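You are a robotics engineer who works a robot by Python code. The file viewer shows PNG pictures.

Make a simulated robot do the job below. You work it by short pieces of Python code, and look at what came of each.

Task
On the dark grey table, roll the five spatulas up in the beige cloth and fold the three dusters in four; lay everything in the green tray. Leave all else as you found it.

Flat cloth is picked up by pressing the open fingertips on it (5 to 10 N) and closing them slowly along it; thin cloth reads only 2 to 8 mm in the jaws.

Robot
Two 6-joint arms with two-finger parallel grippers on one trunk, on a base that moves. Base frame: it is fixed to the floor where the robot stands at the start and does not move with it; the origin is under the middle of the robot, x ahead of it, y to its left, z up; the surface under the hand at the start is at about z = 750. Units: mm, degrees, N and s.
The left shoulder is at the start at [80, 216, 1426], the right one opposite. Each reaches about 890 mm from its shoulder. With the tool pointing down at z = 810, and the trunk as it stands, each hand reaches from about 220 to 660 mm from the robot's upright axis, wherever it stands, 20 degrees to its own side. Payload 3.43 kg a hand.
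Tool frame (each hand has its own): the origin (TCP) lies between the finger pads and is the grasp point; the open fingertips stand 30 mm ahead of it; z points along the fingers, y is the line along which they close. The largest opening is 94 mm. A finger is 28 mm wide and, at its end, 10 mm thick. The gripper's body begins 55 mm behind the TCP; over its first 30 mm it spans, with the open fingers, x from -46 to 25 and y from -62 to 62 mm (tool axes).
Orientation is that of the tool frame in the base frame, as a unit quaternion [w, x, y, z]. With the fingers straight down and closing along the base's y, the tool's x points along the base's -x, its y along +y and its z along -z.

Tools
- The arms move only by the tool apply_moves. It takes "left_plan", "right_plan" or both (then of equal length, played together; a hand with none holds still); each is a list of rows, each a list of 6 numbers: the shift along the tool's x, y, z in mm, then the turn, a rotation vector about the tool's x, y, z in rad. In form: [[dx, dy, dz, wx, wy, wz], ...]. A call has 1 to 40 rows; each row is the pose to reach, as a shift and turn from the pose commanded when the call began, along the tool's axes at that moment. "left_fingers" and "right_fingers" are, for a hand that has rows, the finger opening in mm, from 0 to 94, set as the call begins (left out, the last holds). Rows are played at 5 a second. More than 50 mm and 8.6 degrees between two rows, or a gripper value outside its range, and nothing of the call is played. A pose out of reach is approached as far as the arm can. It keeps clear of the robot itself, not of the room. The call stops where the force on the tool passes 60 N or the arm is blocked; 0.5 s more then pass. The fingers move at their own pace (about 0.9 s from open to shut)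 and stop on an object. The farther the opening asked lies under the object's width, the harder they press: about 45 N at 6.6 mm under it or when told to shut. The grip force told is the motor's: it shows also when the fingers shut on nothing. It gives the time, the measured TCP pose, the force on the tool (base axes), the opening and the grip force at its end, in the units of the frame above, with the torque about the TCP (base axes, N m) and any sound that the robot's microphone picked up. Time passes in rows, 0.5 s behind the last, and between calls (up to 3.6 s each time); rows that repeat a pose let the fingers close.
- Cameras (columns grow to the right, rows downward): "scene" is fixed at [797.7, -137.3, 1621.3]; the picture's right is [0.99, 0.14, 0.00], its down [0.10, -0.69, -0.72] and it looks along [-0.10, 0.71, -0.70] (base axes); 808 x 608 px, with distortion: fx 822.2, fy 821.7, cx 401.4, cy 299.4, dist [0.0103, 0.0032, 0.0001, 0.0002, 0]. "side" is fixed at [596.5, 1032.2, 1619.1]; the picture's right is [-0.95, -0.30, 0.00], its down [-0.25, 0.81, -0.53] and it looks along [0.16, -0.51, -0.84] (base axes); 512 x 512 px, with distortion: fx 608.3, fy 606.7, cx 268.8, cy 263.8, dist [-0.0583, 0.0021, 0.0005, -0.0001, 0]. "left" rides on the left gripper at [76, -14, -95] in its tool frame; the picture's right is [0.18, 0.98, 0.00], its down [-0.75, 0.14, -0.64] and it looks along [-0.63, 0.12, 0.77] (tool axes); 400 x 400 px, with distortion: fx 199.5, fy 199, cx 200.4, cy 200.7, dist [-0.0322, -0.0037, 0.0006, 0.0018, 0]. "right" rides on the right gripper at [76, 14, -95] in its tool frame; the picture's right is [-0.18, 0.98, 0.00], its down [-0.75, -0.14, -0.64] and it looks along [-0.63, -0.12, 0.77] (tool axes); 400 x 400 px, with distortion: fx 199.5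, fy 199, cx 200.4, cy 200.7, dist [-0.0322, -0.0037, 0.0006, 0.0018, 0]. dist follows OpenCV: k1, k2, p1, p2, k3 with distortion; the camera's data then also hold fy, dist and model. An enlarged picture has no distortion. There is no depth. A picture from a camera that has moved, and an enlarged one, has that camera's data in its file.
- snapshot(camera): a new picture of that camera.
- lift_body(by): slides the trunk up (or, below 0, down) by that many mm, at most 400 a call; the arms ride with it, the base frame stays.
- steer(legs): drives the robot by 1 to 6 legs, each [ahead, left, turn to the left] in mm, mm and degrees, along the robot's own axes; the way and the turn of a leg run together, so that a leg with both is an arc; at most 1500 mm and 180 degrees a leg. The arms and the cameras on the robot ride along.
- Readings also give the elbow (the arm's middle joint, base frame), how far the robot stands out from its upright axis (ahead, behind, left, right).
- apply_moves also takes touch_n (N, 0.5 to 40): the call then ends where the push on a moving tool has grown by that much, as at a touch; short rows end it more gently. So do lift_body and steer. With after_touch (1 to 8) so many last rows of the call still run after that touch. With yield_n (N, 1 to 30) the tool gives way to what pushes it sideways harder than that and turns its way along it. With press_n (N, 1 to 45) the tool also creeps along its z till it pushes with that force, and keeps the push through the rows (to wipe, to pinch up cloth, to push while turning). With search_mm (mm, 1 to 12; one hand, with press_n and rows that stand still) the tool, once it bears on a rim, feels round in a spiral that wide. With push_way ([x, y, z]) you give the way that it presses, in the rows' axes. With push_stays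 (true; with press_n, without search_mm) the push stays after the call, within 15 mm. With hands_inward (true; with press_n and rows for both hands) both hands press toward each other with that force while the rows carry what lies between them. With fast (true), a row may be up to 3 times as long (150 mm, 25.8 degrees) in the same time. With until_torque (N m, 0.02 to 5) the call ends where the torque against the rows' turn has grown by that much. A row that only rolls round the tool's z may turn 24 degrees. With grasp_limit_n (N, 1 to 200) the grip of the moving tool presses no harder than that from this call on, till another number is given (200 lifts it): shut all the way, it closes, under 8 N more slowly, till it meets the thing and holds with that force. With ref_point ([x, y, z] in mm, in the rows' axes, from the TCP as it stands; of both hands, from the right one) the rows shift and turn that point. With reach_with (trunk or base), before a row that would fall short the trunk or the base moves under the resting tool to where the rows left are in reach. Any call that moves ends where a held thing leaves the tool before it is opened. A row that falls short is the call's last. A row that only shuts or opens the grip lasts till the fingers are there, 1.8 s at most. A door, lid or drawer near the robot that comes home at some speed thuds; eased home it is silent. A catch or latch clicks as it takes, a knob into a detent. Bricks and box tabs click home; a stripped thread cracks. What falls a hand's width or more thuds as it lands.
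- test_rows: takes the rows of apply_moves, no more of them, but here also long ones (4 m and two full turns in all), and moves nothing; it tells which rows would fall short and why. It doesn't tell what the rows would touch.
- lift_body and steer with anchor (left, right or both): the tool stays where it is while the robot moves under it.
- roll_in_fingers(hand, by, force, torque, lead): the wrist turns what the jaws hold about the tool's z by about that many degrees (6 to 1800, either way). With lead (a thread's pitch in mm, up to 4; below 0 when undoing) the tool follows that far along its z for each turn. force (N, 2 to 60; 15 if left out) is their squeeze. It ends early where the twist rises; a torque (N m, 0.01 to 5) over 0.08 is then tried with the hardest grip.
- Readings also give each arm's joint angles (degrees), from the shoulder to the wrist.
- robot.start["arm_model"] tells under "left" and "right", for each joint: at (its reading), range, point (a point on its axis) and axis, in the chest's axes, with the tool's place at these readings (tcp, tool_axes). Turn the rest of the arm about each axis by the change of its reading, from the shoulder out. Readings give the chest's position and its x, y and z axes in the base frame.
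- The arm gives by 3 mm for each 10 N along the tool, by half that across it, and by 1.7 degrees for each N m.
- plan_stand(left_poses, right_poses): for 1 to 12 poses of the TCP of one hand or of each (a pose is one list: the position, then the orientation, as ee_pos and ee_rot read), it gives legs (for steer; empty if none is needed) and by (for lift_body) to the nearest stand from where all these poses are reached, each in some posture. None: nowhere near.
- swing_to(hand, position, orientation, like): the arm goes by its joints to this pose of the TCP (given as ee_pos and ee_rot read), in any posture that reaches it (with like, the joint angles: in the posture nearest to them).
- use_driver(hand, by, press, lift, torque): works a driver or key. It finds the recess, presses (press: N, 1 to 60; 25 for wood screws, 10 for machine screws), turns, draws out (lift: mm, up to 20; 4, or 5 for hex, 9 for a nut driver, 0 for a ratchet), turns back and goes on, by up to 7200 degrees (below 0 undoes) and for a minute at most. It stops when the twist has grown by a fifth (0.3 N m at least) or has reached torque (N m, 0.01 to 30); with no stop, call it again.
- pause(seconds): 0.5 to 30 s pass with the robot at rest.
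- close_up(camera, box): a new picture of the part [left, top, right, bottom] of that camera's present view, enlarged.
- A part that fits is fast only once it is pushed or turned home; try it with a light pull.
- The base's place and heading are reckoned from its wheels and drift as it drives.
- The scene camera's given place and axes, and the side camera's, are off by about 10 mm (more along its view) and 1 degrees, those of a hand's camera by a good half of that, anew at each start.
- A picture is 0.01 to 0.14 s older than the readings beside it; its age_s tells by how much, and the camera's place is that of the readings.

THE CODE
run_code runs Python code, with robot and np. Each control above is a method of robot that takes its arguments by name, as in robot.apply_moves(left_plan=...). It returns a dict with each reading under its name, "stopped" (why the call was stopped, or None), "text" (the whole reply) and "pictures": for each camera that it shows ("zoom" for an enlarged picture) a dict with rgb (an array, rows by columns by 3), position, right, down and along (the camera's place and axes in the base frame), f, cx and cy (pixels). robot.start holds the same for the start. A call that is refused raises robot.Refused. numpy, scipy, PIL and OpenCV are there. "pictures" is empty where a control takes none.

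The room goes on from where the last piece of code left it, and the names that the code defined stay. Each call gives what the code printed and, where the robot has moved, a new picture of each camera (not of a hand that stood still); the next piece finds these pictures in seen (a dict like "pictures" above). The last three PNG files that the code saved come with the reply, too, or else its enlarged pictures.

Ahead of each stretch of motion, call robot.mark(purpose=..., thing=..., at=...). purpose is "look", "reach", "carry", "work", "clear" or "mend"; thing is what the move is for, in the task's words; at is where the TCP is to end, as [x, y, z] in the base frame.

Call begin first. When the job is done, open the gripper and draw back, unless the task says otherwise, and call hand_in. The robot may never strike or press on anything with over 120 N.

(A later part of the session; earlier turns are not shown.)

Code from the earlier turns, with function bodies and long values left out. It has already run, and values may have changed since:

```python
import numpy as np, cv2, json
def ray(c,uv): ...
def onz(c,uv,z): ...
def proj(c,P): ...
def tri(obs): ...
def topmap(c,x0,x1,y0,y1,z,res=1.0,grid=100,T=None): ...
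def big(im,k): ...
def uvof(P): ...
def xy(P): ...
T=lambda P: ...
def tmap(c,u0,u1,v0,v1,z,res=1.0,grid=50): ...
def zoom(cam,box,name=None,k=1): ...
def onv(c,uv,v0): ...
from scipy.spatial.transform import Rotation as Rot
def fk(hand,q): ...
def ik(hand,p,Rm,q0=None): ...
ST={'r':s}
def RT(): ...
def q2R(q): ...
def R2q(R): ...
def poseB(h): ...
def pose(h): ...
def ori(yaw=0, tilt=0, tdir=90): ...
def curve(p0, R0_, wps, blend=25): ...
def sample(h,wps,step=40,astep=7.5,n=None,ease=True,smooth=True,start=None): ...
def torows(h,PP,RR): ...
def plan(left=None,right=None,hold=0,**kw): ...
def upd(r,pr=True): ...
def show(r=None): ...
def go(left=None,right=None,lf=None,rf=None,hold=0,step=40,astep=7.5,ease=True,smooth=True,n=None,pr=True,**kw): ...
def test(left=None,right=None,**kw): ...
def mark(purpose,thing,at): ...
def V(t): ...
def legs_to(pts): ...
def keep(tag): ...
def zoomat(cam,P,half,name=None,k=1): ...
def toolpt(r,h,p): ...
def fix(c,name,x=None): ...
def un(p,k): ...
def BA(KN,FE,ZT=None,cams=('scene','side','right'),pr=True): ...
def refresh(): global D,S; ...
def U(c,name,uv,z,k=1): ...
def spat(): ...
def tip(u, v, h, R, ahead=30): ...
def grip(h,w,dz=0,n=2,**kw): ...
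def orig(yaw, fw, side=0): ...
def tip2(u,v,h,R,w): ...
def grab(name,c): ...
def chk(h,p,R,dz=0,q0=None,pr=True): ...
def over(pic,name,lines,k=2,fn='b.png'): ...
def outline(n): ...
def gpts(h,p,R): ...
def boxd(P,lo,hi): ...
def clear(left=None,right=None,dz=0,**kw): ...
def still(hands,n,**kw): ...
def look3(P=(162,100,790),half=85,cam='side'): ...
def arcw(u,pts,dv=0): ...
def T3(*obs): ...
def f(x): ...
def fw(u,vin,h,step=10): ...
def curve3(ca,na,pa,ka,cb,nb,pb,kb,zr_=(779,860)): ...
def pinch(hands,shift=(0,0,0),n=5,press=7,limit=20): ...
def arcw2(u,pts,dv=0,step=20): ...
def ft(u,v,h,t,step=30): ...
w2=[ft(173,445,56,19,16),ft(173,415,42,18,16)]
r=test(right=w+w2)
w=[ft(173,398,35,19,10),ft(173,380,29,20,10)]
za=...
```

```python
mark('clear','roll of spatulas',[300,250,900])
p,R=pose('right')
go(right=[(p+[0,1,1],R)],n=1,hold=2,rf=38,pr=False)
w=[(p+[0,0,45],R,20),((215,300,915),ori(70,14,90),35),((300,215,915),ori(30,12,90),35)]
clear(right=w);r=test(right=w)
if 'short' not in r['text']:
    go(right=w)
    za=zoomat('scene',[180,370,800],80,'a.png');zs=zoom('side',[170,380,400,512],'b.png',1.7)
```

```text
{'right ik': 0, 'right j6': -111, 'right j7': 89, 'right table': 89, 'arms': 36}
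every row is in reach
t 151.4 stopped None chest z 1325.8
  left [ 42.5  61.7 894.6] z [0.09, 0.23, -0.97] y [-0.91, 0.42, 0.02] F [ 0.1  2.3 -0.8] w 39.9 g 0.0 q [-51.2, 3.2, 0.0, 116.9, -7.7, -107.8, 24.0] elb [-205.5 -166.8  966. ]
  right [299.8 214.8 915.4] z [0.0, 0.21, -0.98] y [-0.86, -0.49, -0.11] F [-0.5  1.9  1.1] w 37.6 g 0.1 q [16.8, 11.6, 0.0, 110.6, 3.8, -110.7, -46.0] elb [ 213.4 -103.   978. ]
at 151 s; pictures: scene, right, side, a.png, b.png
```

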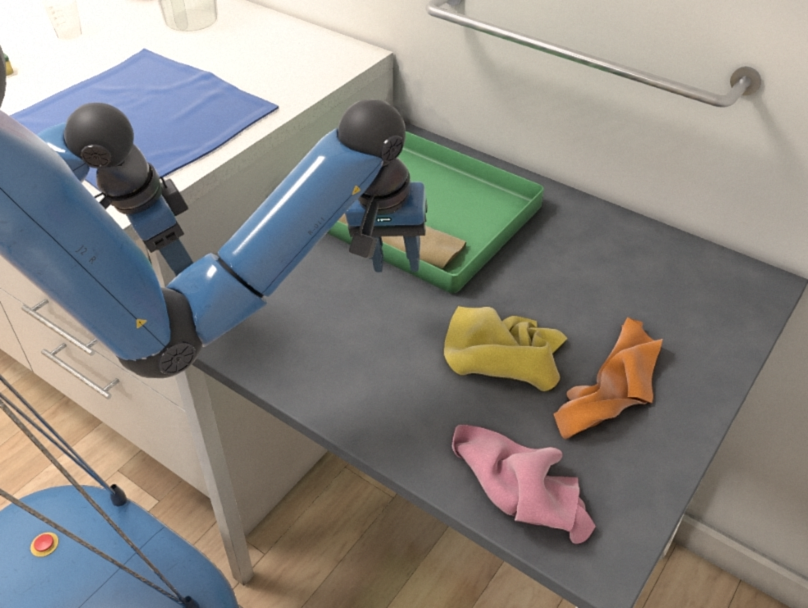

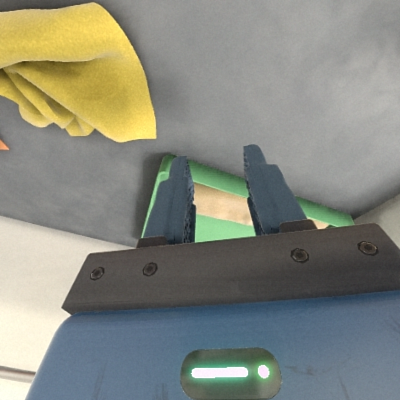

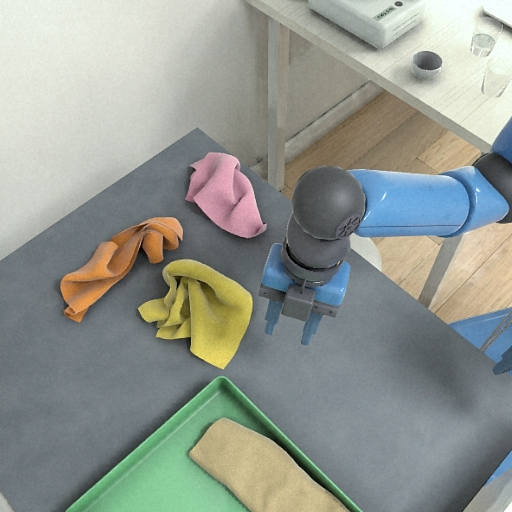

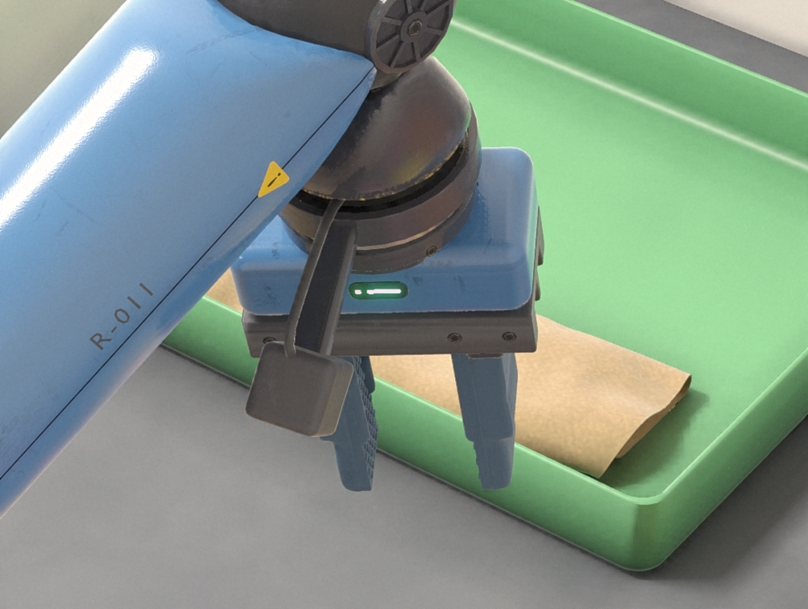

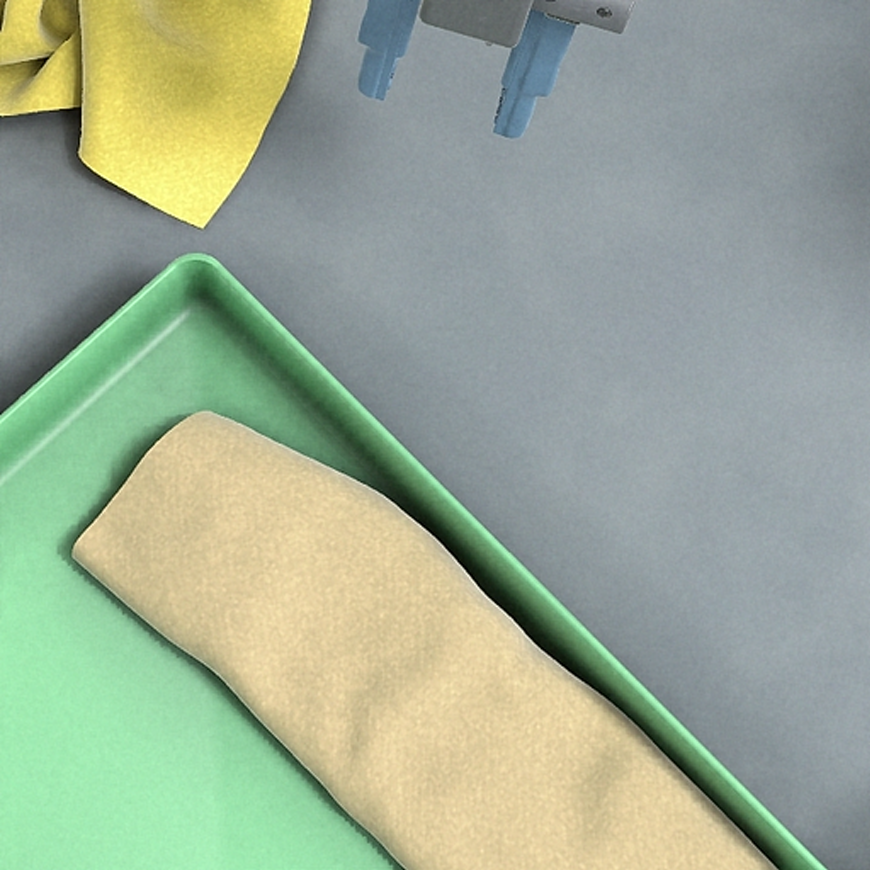

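```python
zs=zoom('side',[130,245,265,380],'a.png',1.8);za=zoom('scene',[435,292,575,397],'b.png');zr=zoom('right',[0,0,170,170],'c.png',2.2)
```

```text
at 151 s; pictures: a.png, b.png, c.png
```

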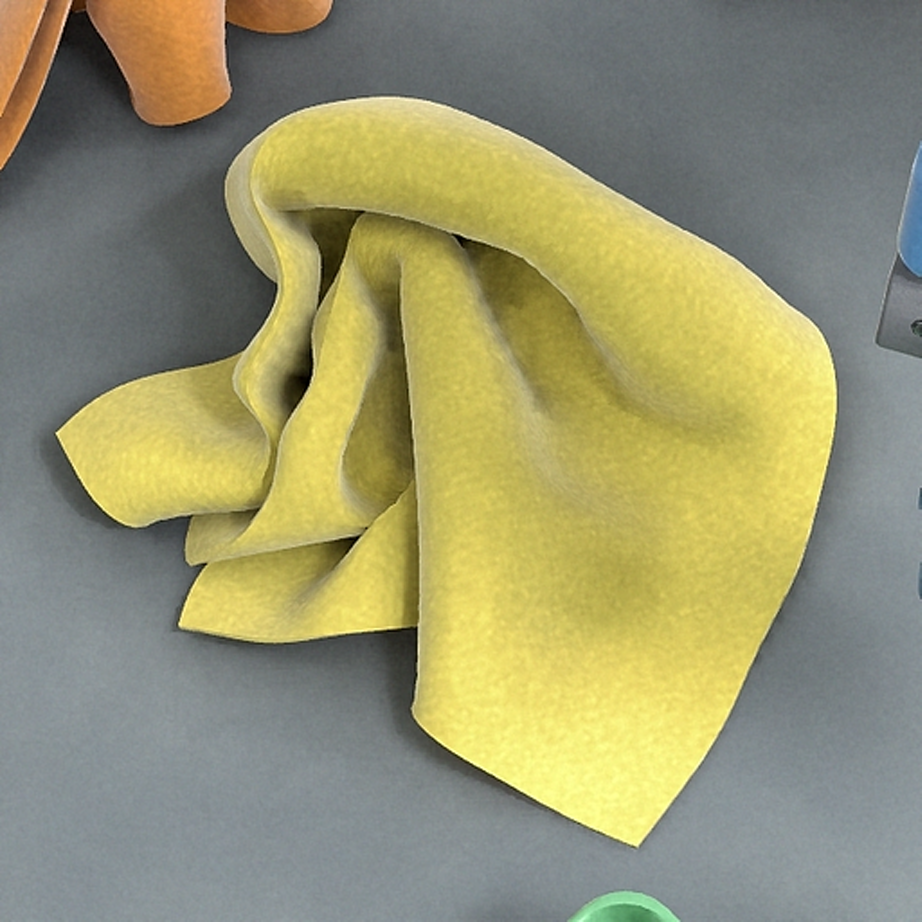

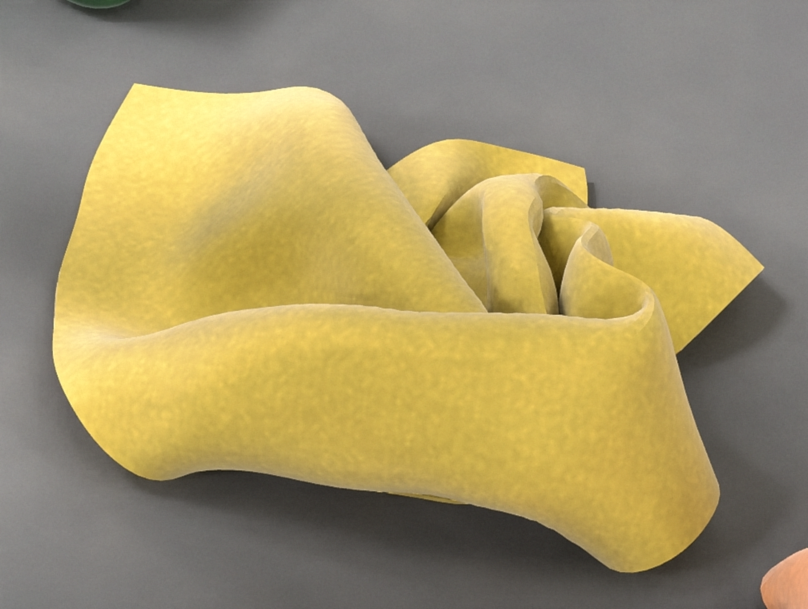

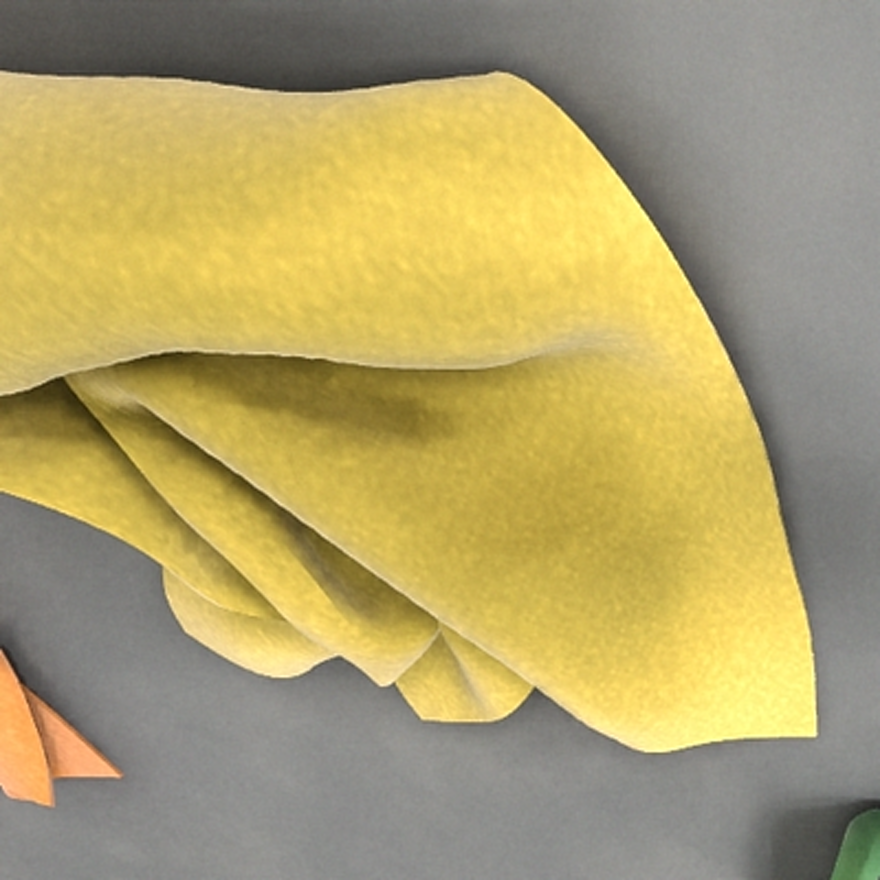

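```python
A,e=T3((zs,'side',(638,848),1.8),(za,'scene',(134,83),1),(zr,'right',(817,737),2.2));print('A',A,e)
print('B',T3((zs,'side',(178,627),1.8),(za,'scene',(585,168),1)),'C',T3((zs,'side',(56,433),1.8),(za,'scene',(765,267),1)))
curve3(zs,'side',[(560,812),(490,775),(430,735)],1.8,za,'scene',[(134,83),(190,91),(245,93),(280,88),(310,86),(340,100)],1)
curve3(zs,'side',[(690,775),(740,690),(790,590)],1.8,za,'scene',[(134,83),(105,135),(85,190),(68,245),(56,300),(53,350)],1)
```

```text
A [356.5 293.  781.4] [0.3, 0.6, 0.7]
B (array([464.2, 329.9, 784. ]), [0.1, 0.1]) C (array([517.4, 320.3, 790.2]), [0.2, 0.2])
(560, 812) [373.9 299.2 782.5] 0.5
(490, 775) [388.9 305.2 787.2] 0.2
(430, 735) [403.4 309.  790.8] 0.2
(690, 775) [361.1 273.5 781.2] 0.4
(740, 690) [368.1 252.2 780.8] 0.2
(790, 590) [378.  227.8 780.2] 0.2
at 151 s; pictures: none, as the robot has not moved
```

```python
def corner_pose(A,bis,s,h,yaw=None,tilt=0):
    b=np.array([np.cos(np.radians(bis)),np.sin(np.radians(bis))]);c=np.array(A[:2])+b*s
    yaw=bis if yaw is None else yaw
    R=ori(yaw,tilt,yaw+90);return tip(c[0],c[1],h,R),R
pg,Rg=corner_pose(A,-27.5,18,2.5)
w=[(pg+[-4,-8,55],ori(-22,2,90),30),(pg+[0,0,12],Rg,22),(pg,Rg,8)]
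clear(right=w);r=test(right=w)
if 'short' not in r['text']:
    mark('reach','yellow duster (corner)',pg)
    go(right=w,rf=23,pr=False)
    still(('right',),2,press_n=7)
    zoom('right',[130,70,310,230],'a.png',2)
    pinch(['right'])
    zoom('right',[130,70,310,230],'b.png',2);zoomat('side',[380,280,790],50,'c.png',1.5)
```

```text
{'right ik': 0, 'right j6': -111, 'right j7': 43, 'right table': 75, 'arms': 97}
every row is in reach
t 154.9 stopped None chest z 1326.0
  left [ 41.9  60.8 895.1] z [0.09, 0.23, -0.97] y [-0.91, 0.42, 0.02] F [ 0.4  2.5 -0.6] w 39.9 g 0.1 q [-51.2, 3.2, 0.0, 116.9, -7.7, -107.7, 24.0] elb [-205.5 -166.8  966. ]
  right [373.  284.6 811.5] z [0.0, 0.0, -1.0] y [-0.89, 0.46, -0.0] F [-1.3 -0.1  8.2] w 23.1 g 0.0 q [20.7, 29.3, 0.0, 65.1, -0.2, -94.4, 6.2] elb [ 256.8  -12.5 1028. ]
t 157.2 stopped None chest z 1325.8
  left [ 42.2  61.2 894.9] z [0.09, 0.23, -0.97] y [-0.91, 0.42, 0.02] F [ 0.5  2.7 -0.5] w 39.9 g 0.1 q [-51.2, 3.2, 0.0, 116.9, -7.7, -107.8, 24.0] elb [-205.5 -166.8  966. ]
  right [372.9 285.  811.5] z [0.0, -0.0, -1.0] y [-0.89, 0.46, -0.0] F [-1.2 -0.2  7.4] w 2.3 g 19.1 q [20.6, 29.3, 0.0, 65.2, -0.3, -94.6, 6.4] elb [ 256.3  -11.6 1028. ]
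at 157 s; pictures: scene, right, side, a.png, b.png, c.png
```

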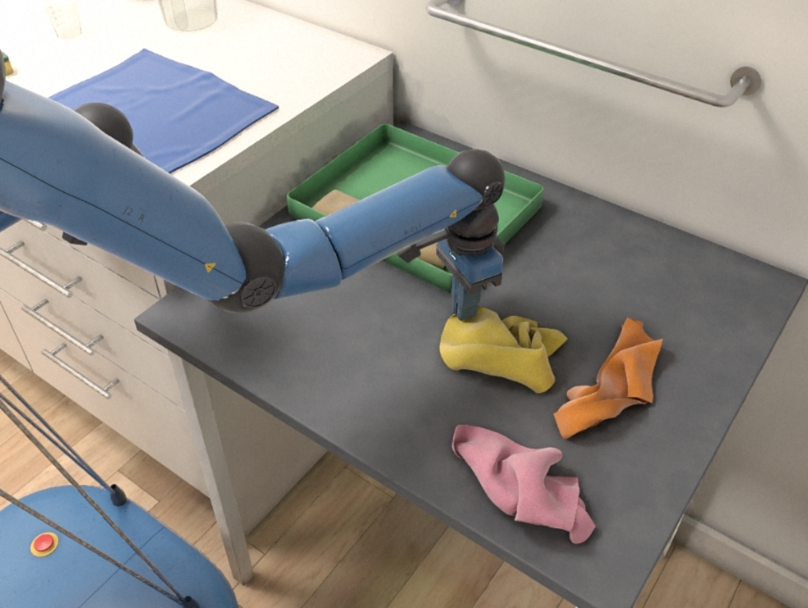

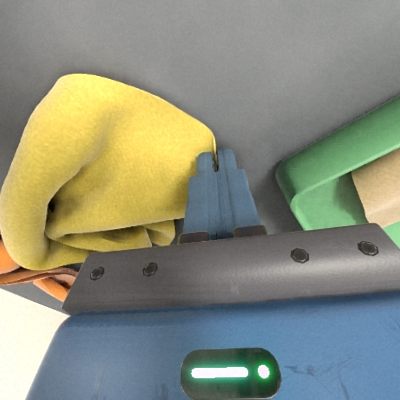

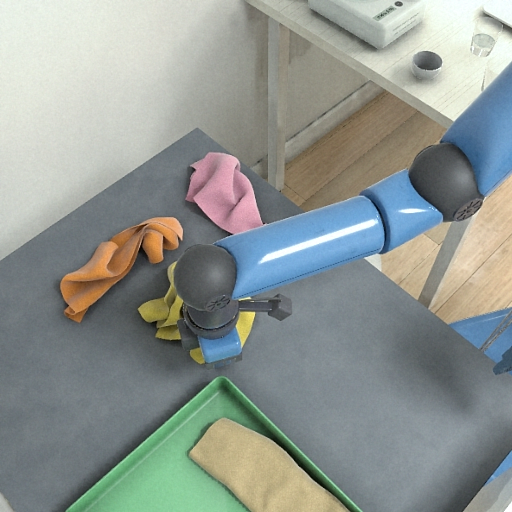

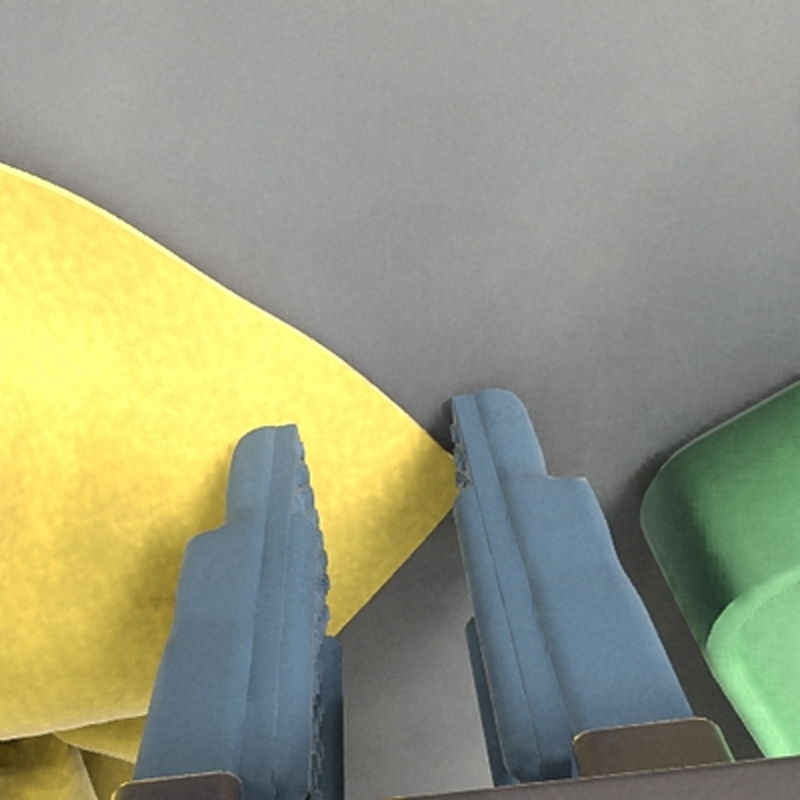

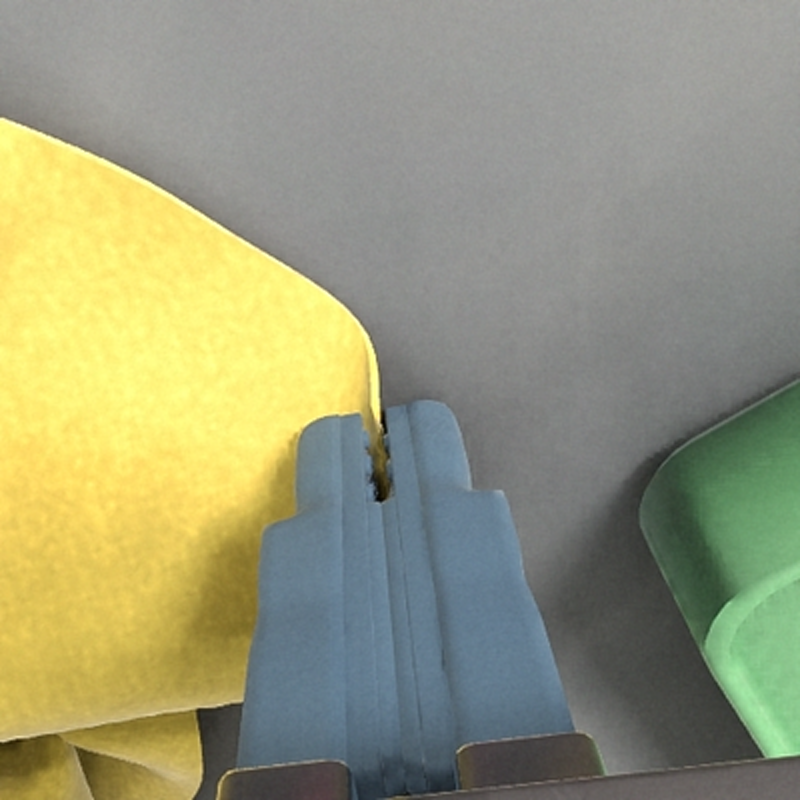

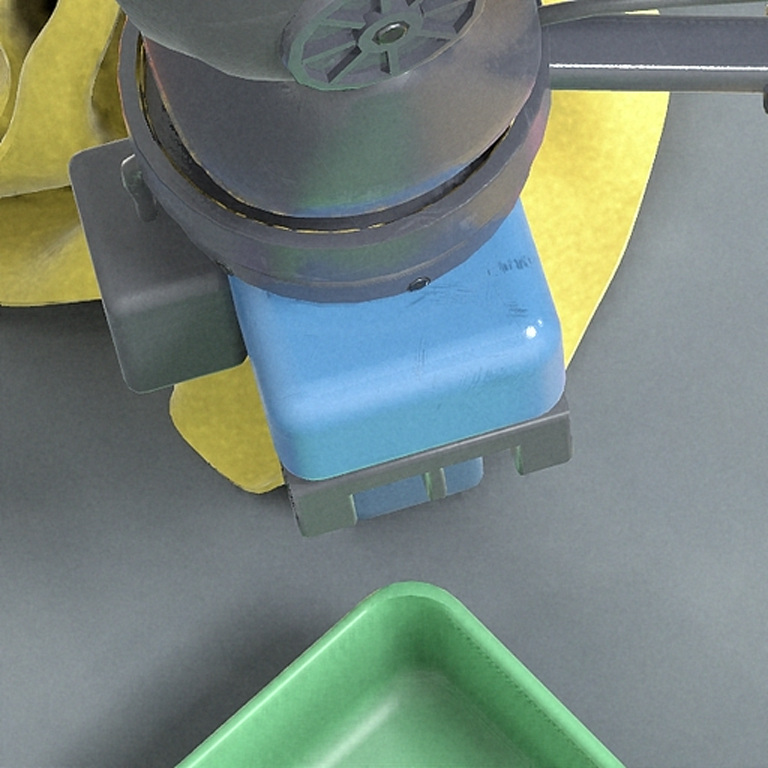

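```python
mark('work','yellow duster (lift it to hang open)',[290,170,1160])
upd(robot.lift_body(by=100),False)
w=[((375,250,1020),ori(10,18,80)),((340,200,1120),ori(55,32,80)),((290,165,1165),ori(90,40,80))]
clear(right=w);r=test(right=w)
if 'short' not in r['text'] and ST['r']['right_grip_width']>1:
    go(right=w)
    za=zoomat('scene',[290,185,970],150,'a.png');zs=zoomat('side',[290,185,970],140,'b.png',1.7)
```

```text
{'right ik': 0, 'right j6': -110, 'right j7': 105, 'right table': 181, 'arms': 104}
every row is in reach
t 163.0 stopped None chest z 1425.3
  left [ 42.7  61.3 994.5] z [0.09, 0.23, -0.97] y [-0.91, 0.42, 0.02] F [ 0.5  2.1 -0.4] w 39.9 g 0.1 q [-51.2, 3.3, 0.0, 116.9, -7.8, -107.9, 24.0] elb [-205.5 -166.8 1066. ]
  right [ 290.   163.1 1165.9] z [0.11, 0.64, -0.76] y [0.04, -0.77, -0.64] F [-2.   2.  -0.6] w 2.3 g 19.3 q [19.4, 4.2, 0.0, 145.6, 7.3, -109.8, -105.3] elb [ 201.9 -148.3 1067. ]
at 163 s; pictures: scene, right, left, side, a.png, b.png
```

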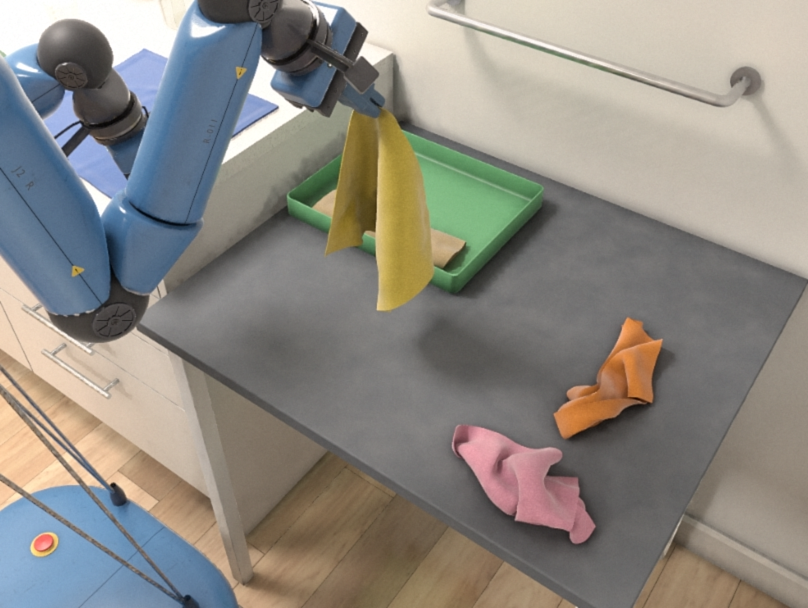

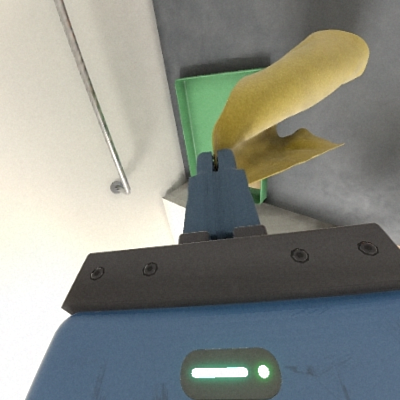

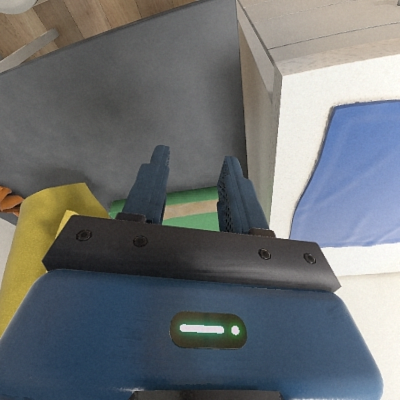

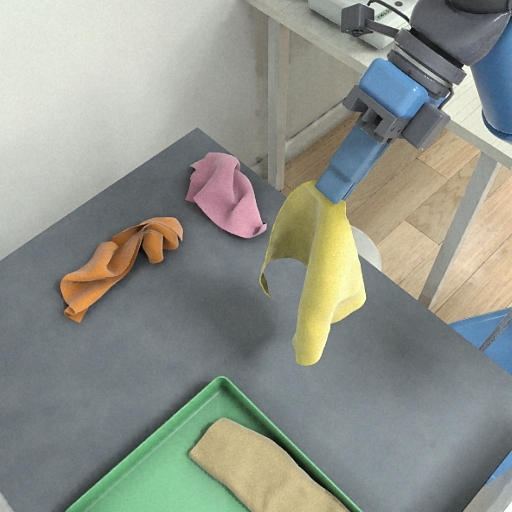

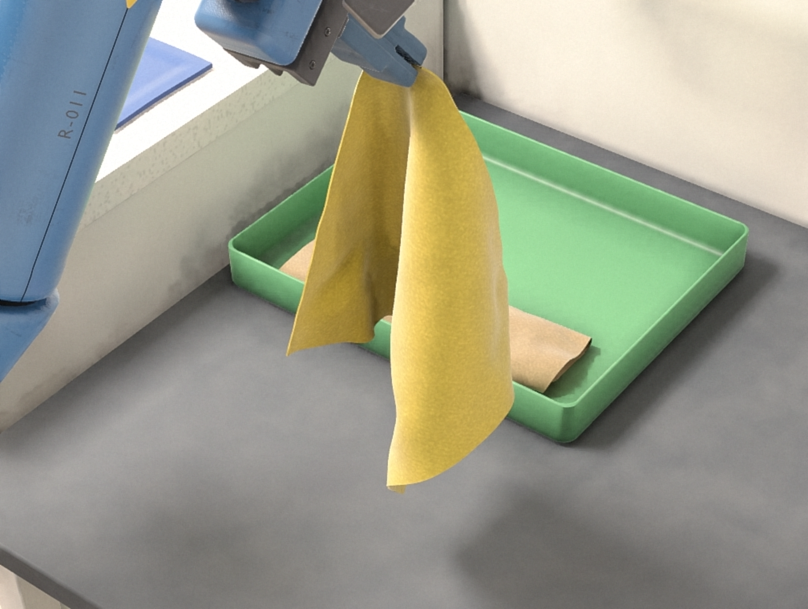

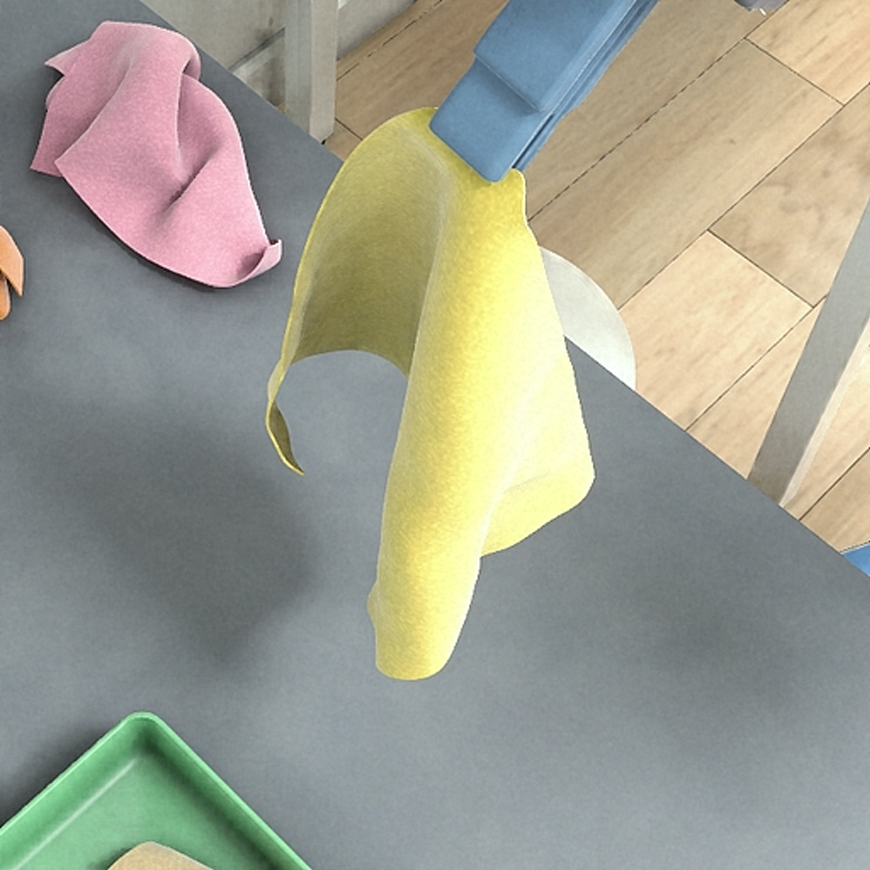

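```python
zr=zoom('right',[200,10,400,210],'a.png',2.2)
za=zoomat('scene',[290,185,970],150);zs=zoomat('side',[290,185,970],140)
Hs=robot.snapshot(camera='right')['pictures']['right']
B,e=T3((za,'scene',(287,356),1),(zs,'side',(594,478),1.7),(Hs,'right',(344.5,144),1));print('B',B,e)
print('B scene+hand',T3((za,'scene',(287,356),1),(Hs,'right',(344.5,144),1)))
print('D',T3((za,'scene',(514,400),1),(zs,'side',(303,474),1.7)))
curve3(za,'scene',[(298,305),(312,250),(328,180),(345,120)],1,zs,'side',[(594,478),(585,420),(565,340),(540,250),(525,215)],1.7,(900,1160))
curve3(za,'scene',[(310,349),(340,342),(368,342)],1,zs,'side',[(594,478),(580,500),(545,525),(505,548),(482,556)],1.7,(850,1100))
p,R=pose('right');print('grip',p+R[:,2]*30,np.linalg.norm(p+R[:,2]*30-B))
```

```text
B [242.5 136.2 936.7] [6.9, 2.0, 5.2]
B scene+hand (array([243.4, 134.2, 939.7]), [6.0, 6.0])
D (array([347.1, 210.9, 902.4]), [7.2, 7.2])
(298, 305) [233.1 150.9 966. ] 5.5
(312, 250) [ 238.   162.  1003.8] 0.1
(328, 180) [ 246.9  170.6 1053.5] 0.1
(345, 120) [ 256.9  176.9 1095. ] 0.2
(310, 349) [241.3 149.6 935.2] 0.1
(340, 342) [247.2 172.  928.5] 0.1
(368, 342) [256.  189.2 921. ] 0.1
grip [ 293.3  182.2 1143. ] 217.3437252517581
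at 166 s; pictures: a.png
```

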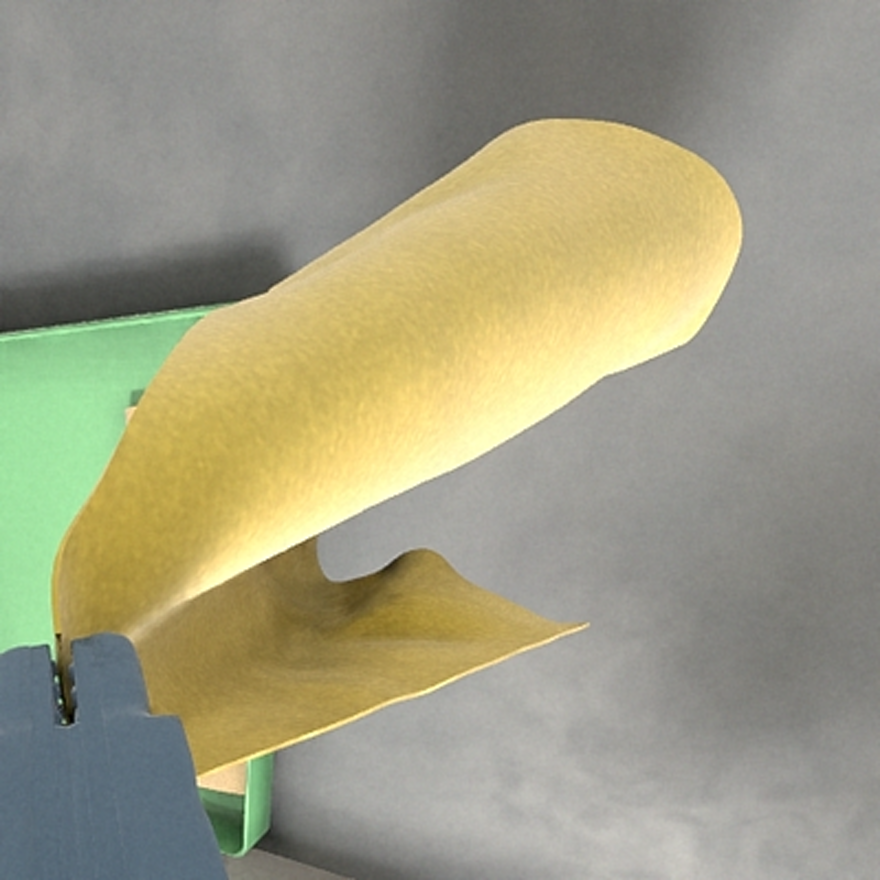

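```python
za=zoomat('scene',[290,185,970],130,'a.png');zs=zoomat('side',[290,185,970],125,'b.png',1.7);zr=zoom('right',[200,10,400,210],'c.png',2.2)
```

```text
at 166 s; pictures: a.png, b.png, c.png
```

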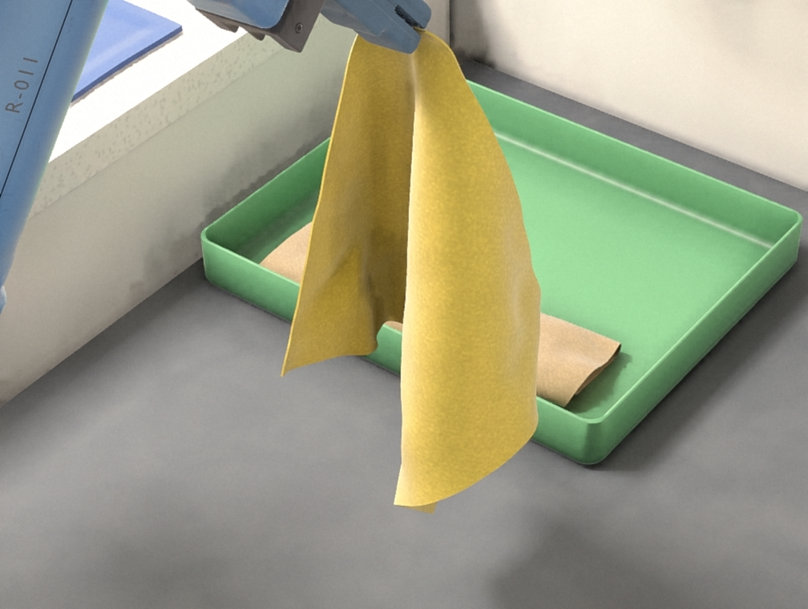

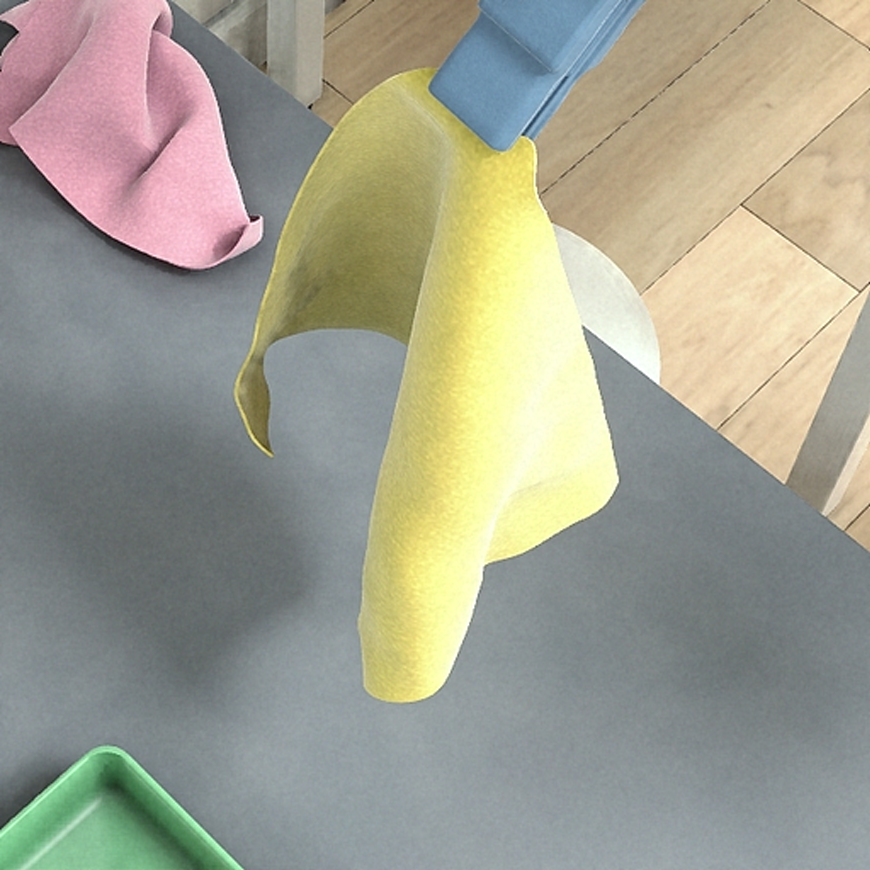

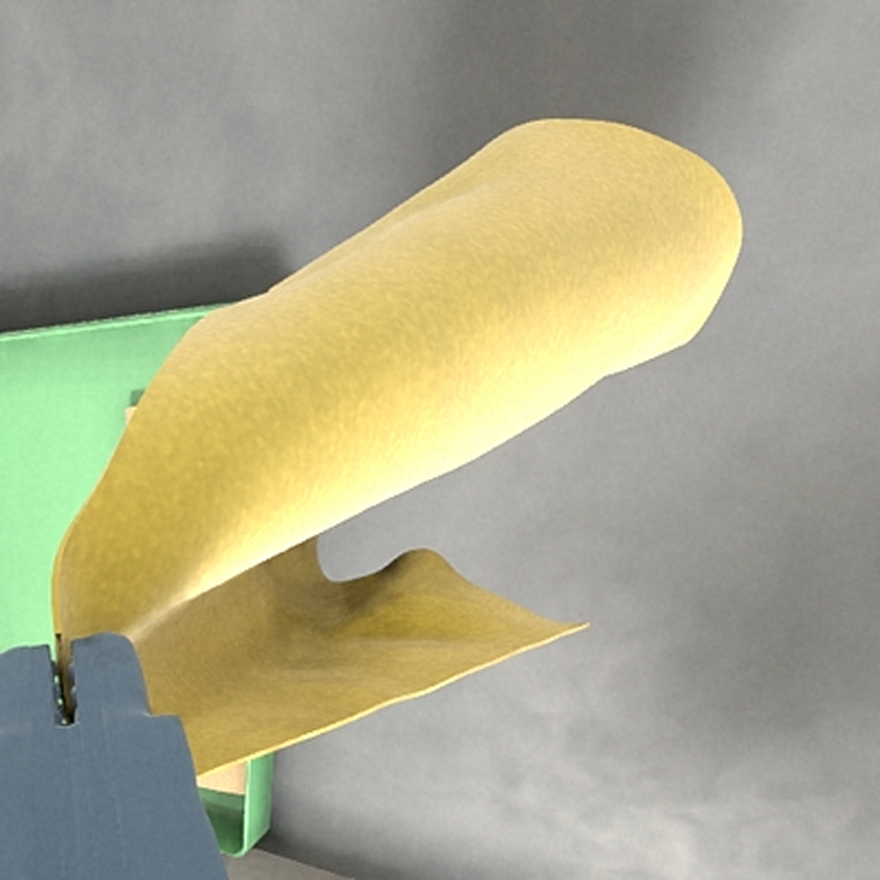

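```python
B,e=T3((za,'scene',(281,377),1),(zs,'side',(618,481),1.7),(zr,'right',(590,625),2.2));print('B',B,e)
print('D',T3((za,'scene',(537,424),1),(zs,'side',(273,457),1.7)))
curve3(za,'scene',[(287,350),(296,305),(312,230),(328,150),(342,85)],1,zs,'side',[(618,481),(610,430),(585,330),(552,222),(537,190)],1.7,(900,1160))
curve3(za,'scene',[(300,368),(330,357),(368,354)],1,zs,'side',[(618,481),(605,505),(565,530),(520,554),(484,566)],1.7,(850,1100))
curve3(za,'scene',[(287,350),(296,305),(312,230),(328,150)],1,zr,'right',[(590,625),(520,655),(430,692),(320,730),(200,775)],2.2,(900,1160))
curve3(za,'scene',[(300,368),(330,357),(368,354)],1,zr,'right',[(590,625),(555,622),(480,592),(435,553),(410,550),(375,572),(335,582)],2.2,(850,1100))
p,R=pose('right');print('grip',p+R[:,2]*30,np.linalg.norm(p+R[:,2]*30-B))
```

```text
B [243.1 135.4 933.2] [1.6, 1.1, 2.1]
D (array([355.7, 207.3, 903.1]), [5.3, 5.3])
(287, 350) [247.9 136.3 952. ] 0.1
(296, 305) [251.8 141.8 981. ] 0.1
(312, 230) [ 257.   152.3 1025.5] 0.1
(328, 150) [ 259.8  165.1 1068.2] 0.2
(342, 85) [ 262.9  174.6 1102. ] 0.1
(300, 368) [243.7 150.1 927.5] 0.1
(330, 357) [249.1 169.3 924.8] 0.1
(368, 354) [260.1 189.  918.8] 2.1
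(287, 350) [249.1 135.  953.5] 0.2
(296, 305) [254.7 138.6 984.5] 0.1
(312, 230) [ 266.5  141.5 1036.2] 0.1
(328, 150) [ 247.8  179.1 1055.5] 0.0
(300, 368) [239.8 154.3 922.5] 0.1
(330, 357) [244.7 174.3 919. ] 0.2
(368, 354) [256.  193.9 913.2] 0.0
grip [ 293.3  182.2 1143. ] 220.75784010148493
at 166 s; pictures: none, as the robot has not moved
```

```python
p,R=pose('right');G=p+R[:,2]*30
Rn=ori(30,46,58);Gn=np.array([300,180,1143.])
wr=[(Gn-Rn[:,2]*30,Rn)]
Bp=Gn+Rot.from_euler('z',-60,degrees=True).apply(B-G);print(Bp)
Rl=ori(115,62,25)
wl=[((75,105,1000),ori(45,35,45)),(Bp+[0,0,12]-Rl[:,2]*105,Rl)]
clear(wl,wr);r=test(wl,wr)
if 'short' not in r['text']:
    mark('reach','yellow duster (second corner)',Bp)
    go(wl,wr,lf=44)
```

```text
[234.4 200.  933.2]
{'left ik': 0, 'left j6': -107, 'left j7': 144, 'left table': 201, 'right ik': 0, 'right j6': -109, 'right j7': 104, 'right table': 265, 'arms': 95}
every row is in reach
t 171.0 stopped None chest z 1425.3
  left [150.  161.3 994.8] z [0.8, 0.37, -0.47] y [0.42, -0.91, 0.0] F [0.6 0.9 0.7] w 43.9 g 0.1 q [-38.8, 2.7, 0.0, 98.7, 31.7, -47.0, 144.5] elb [-216.1 -160.1 1065. ]
  right [ 289.2  162.8 1163.8] z [0.38, 0.61, -0.7] y [-0.73, -0.27, -0.63] F [-2.7  3.3 -0.5] w 2.3 g 19.6 q [6.6, 0.5, 0.0, 145.8, -17.8, -102.6, -48.2] elb [ 185.3 -167.8 1063. ]
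at 171 s; pictures: scene, right, left, side
```

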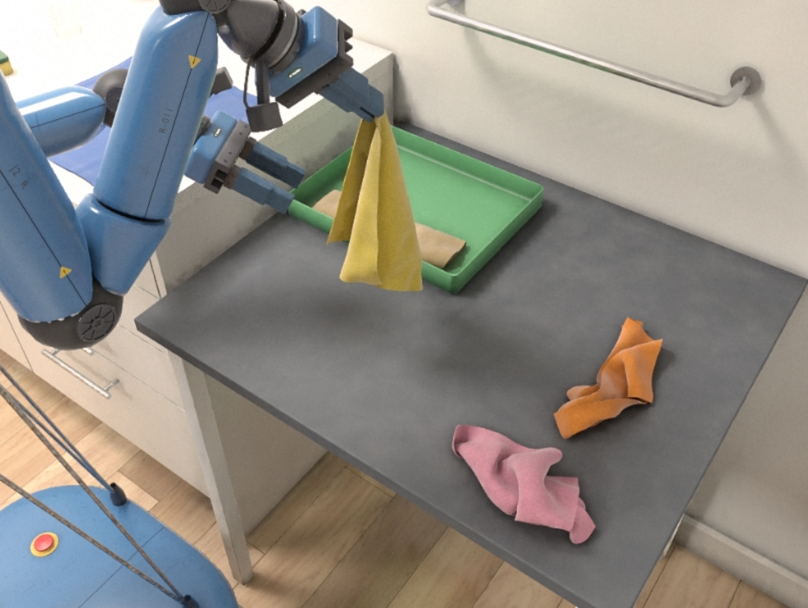

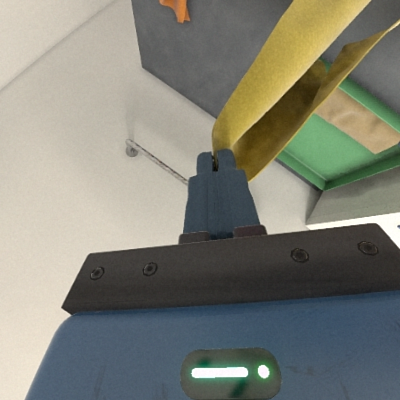

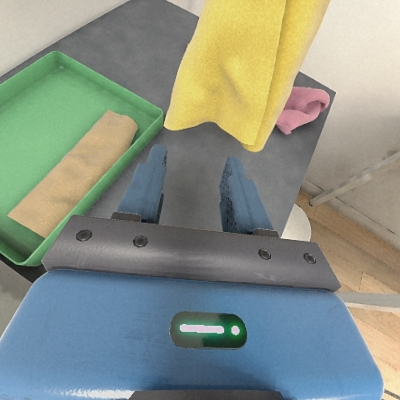

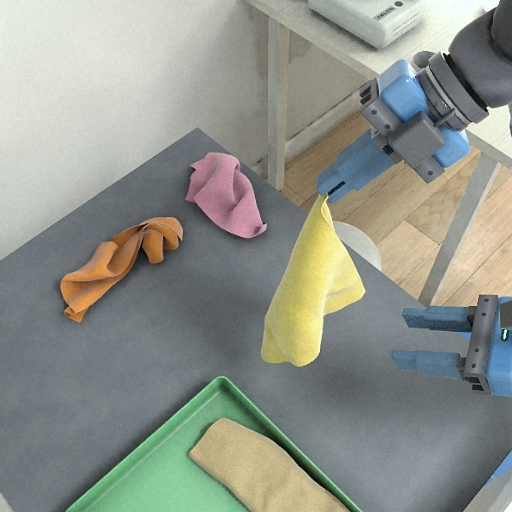

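```python
za=zoomat('scene',[280,185,970],120,'a.png');zs=zoomat('side',[280,185,970],120,'b.png',1.7);zl=zoom('left',[120,0,340,220],'c.png',2.2)
```

```text
at 172 s; pictures: a.png, b.png, c.png
```

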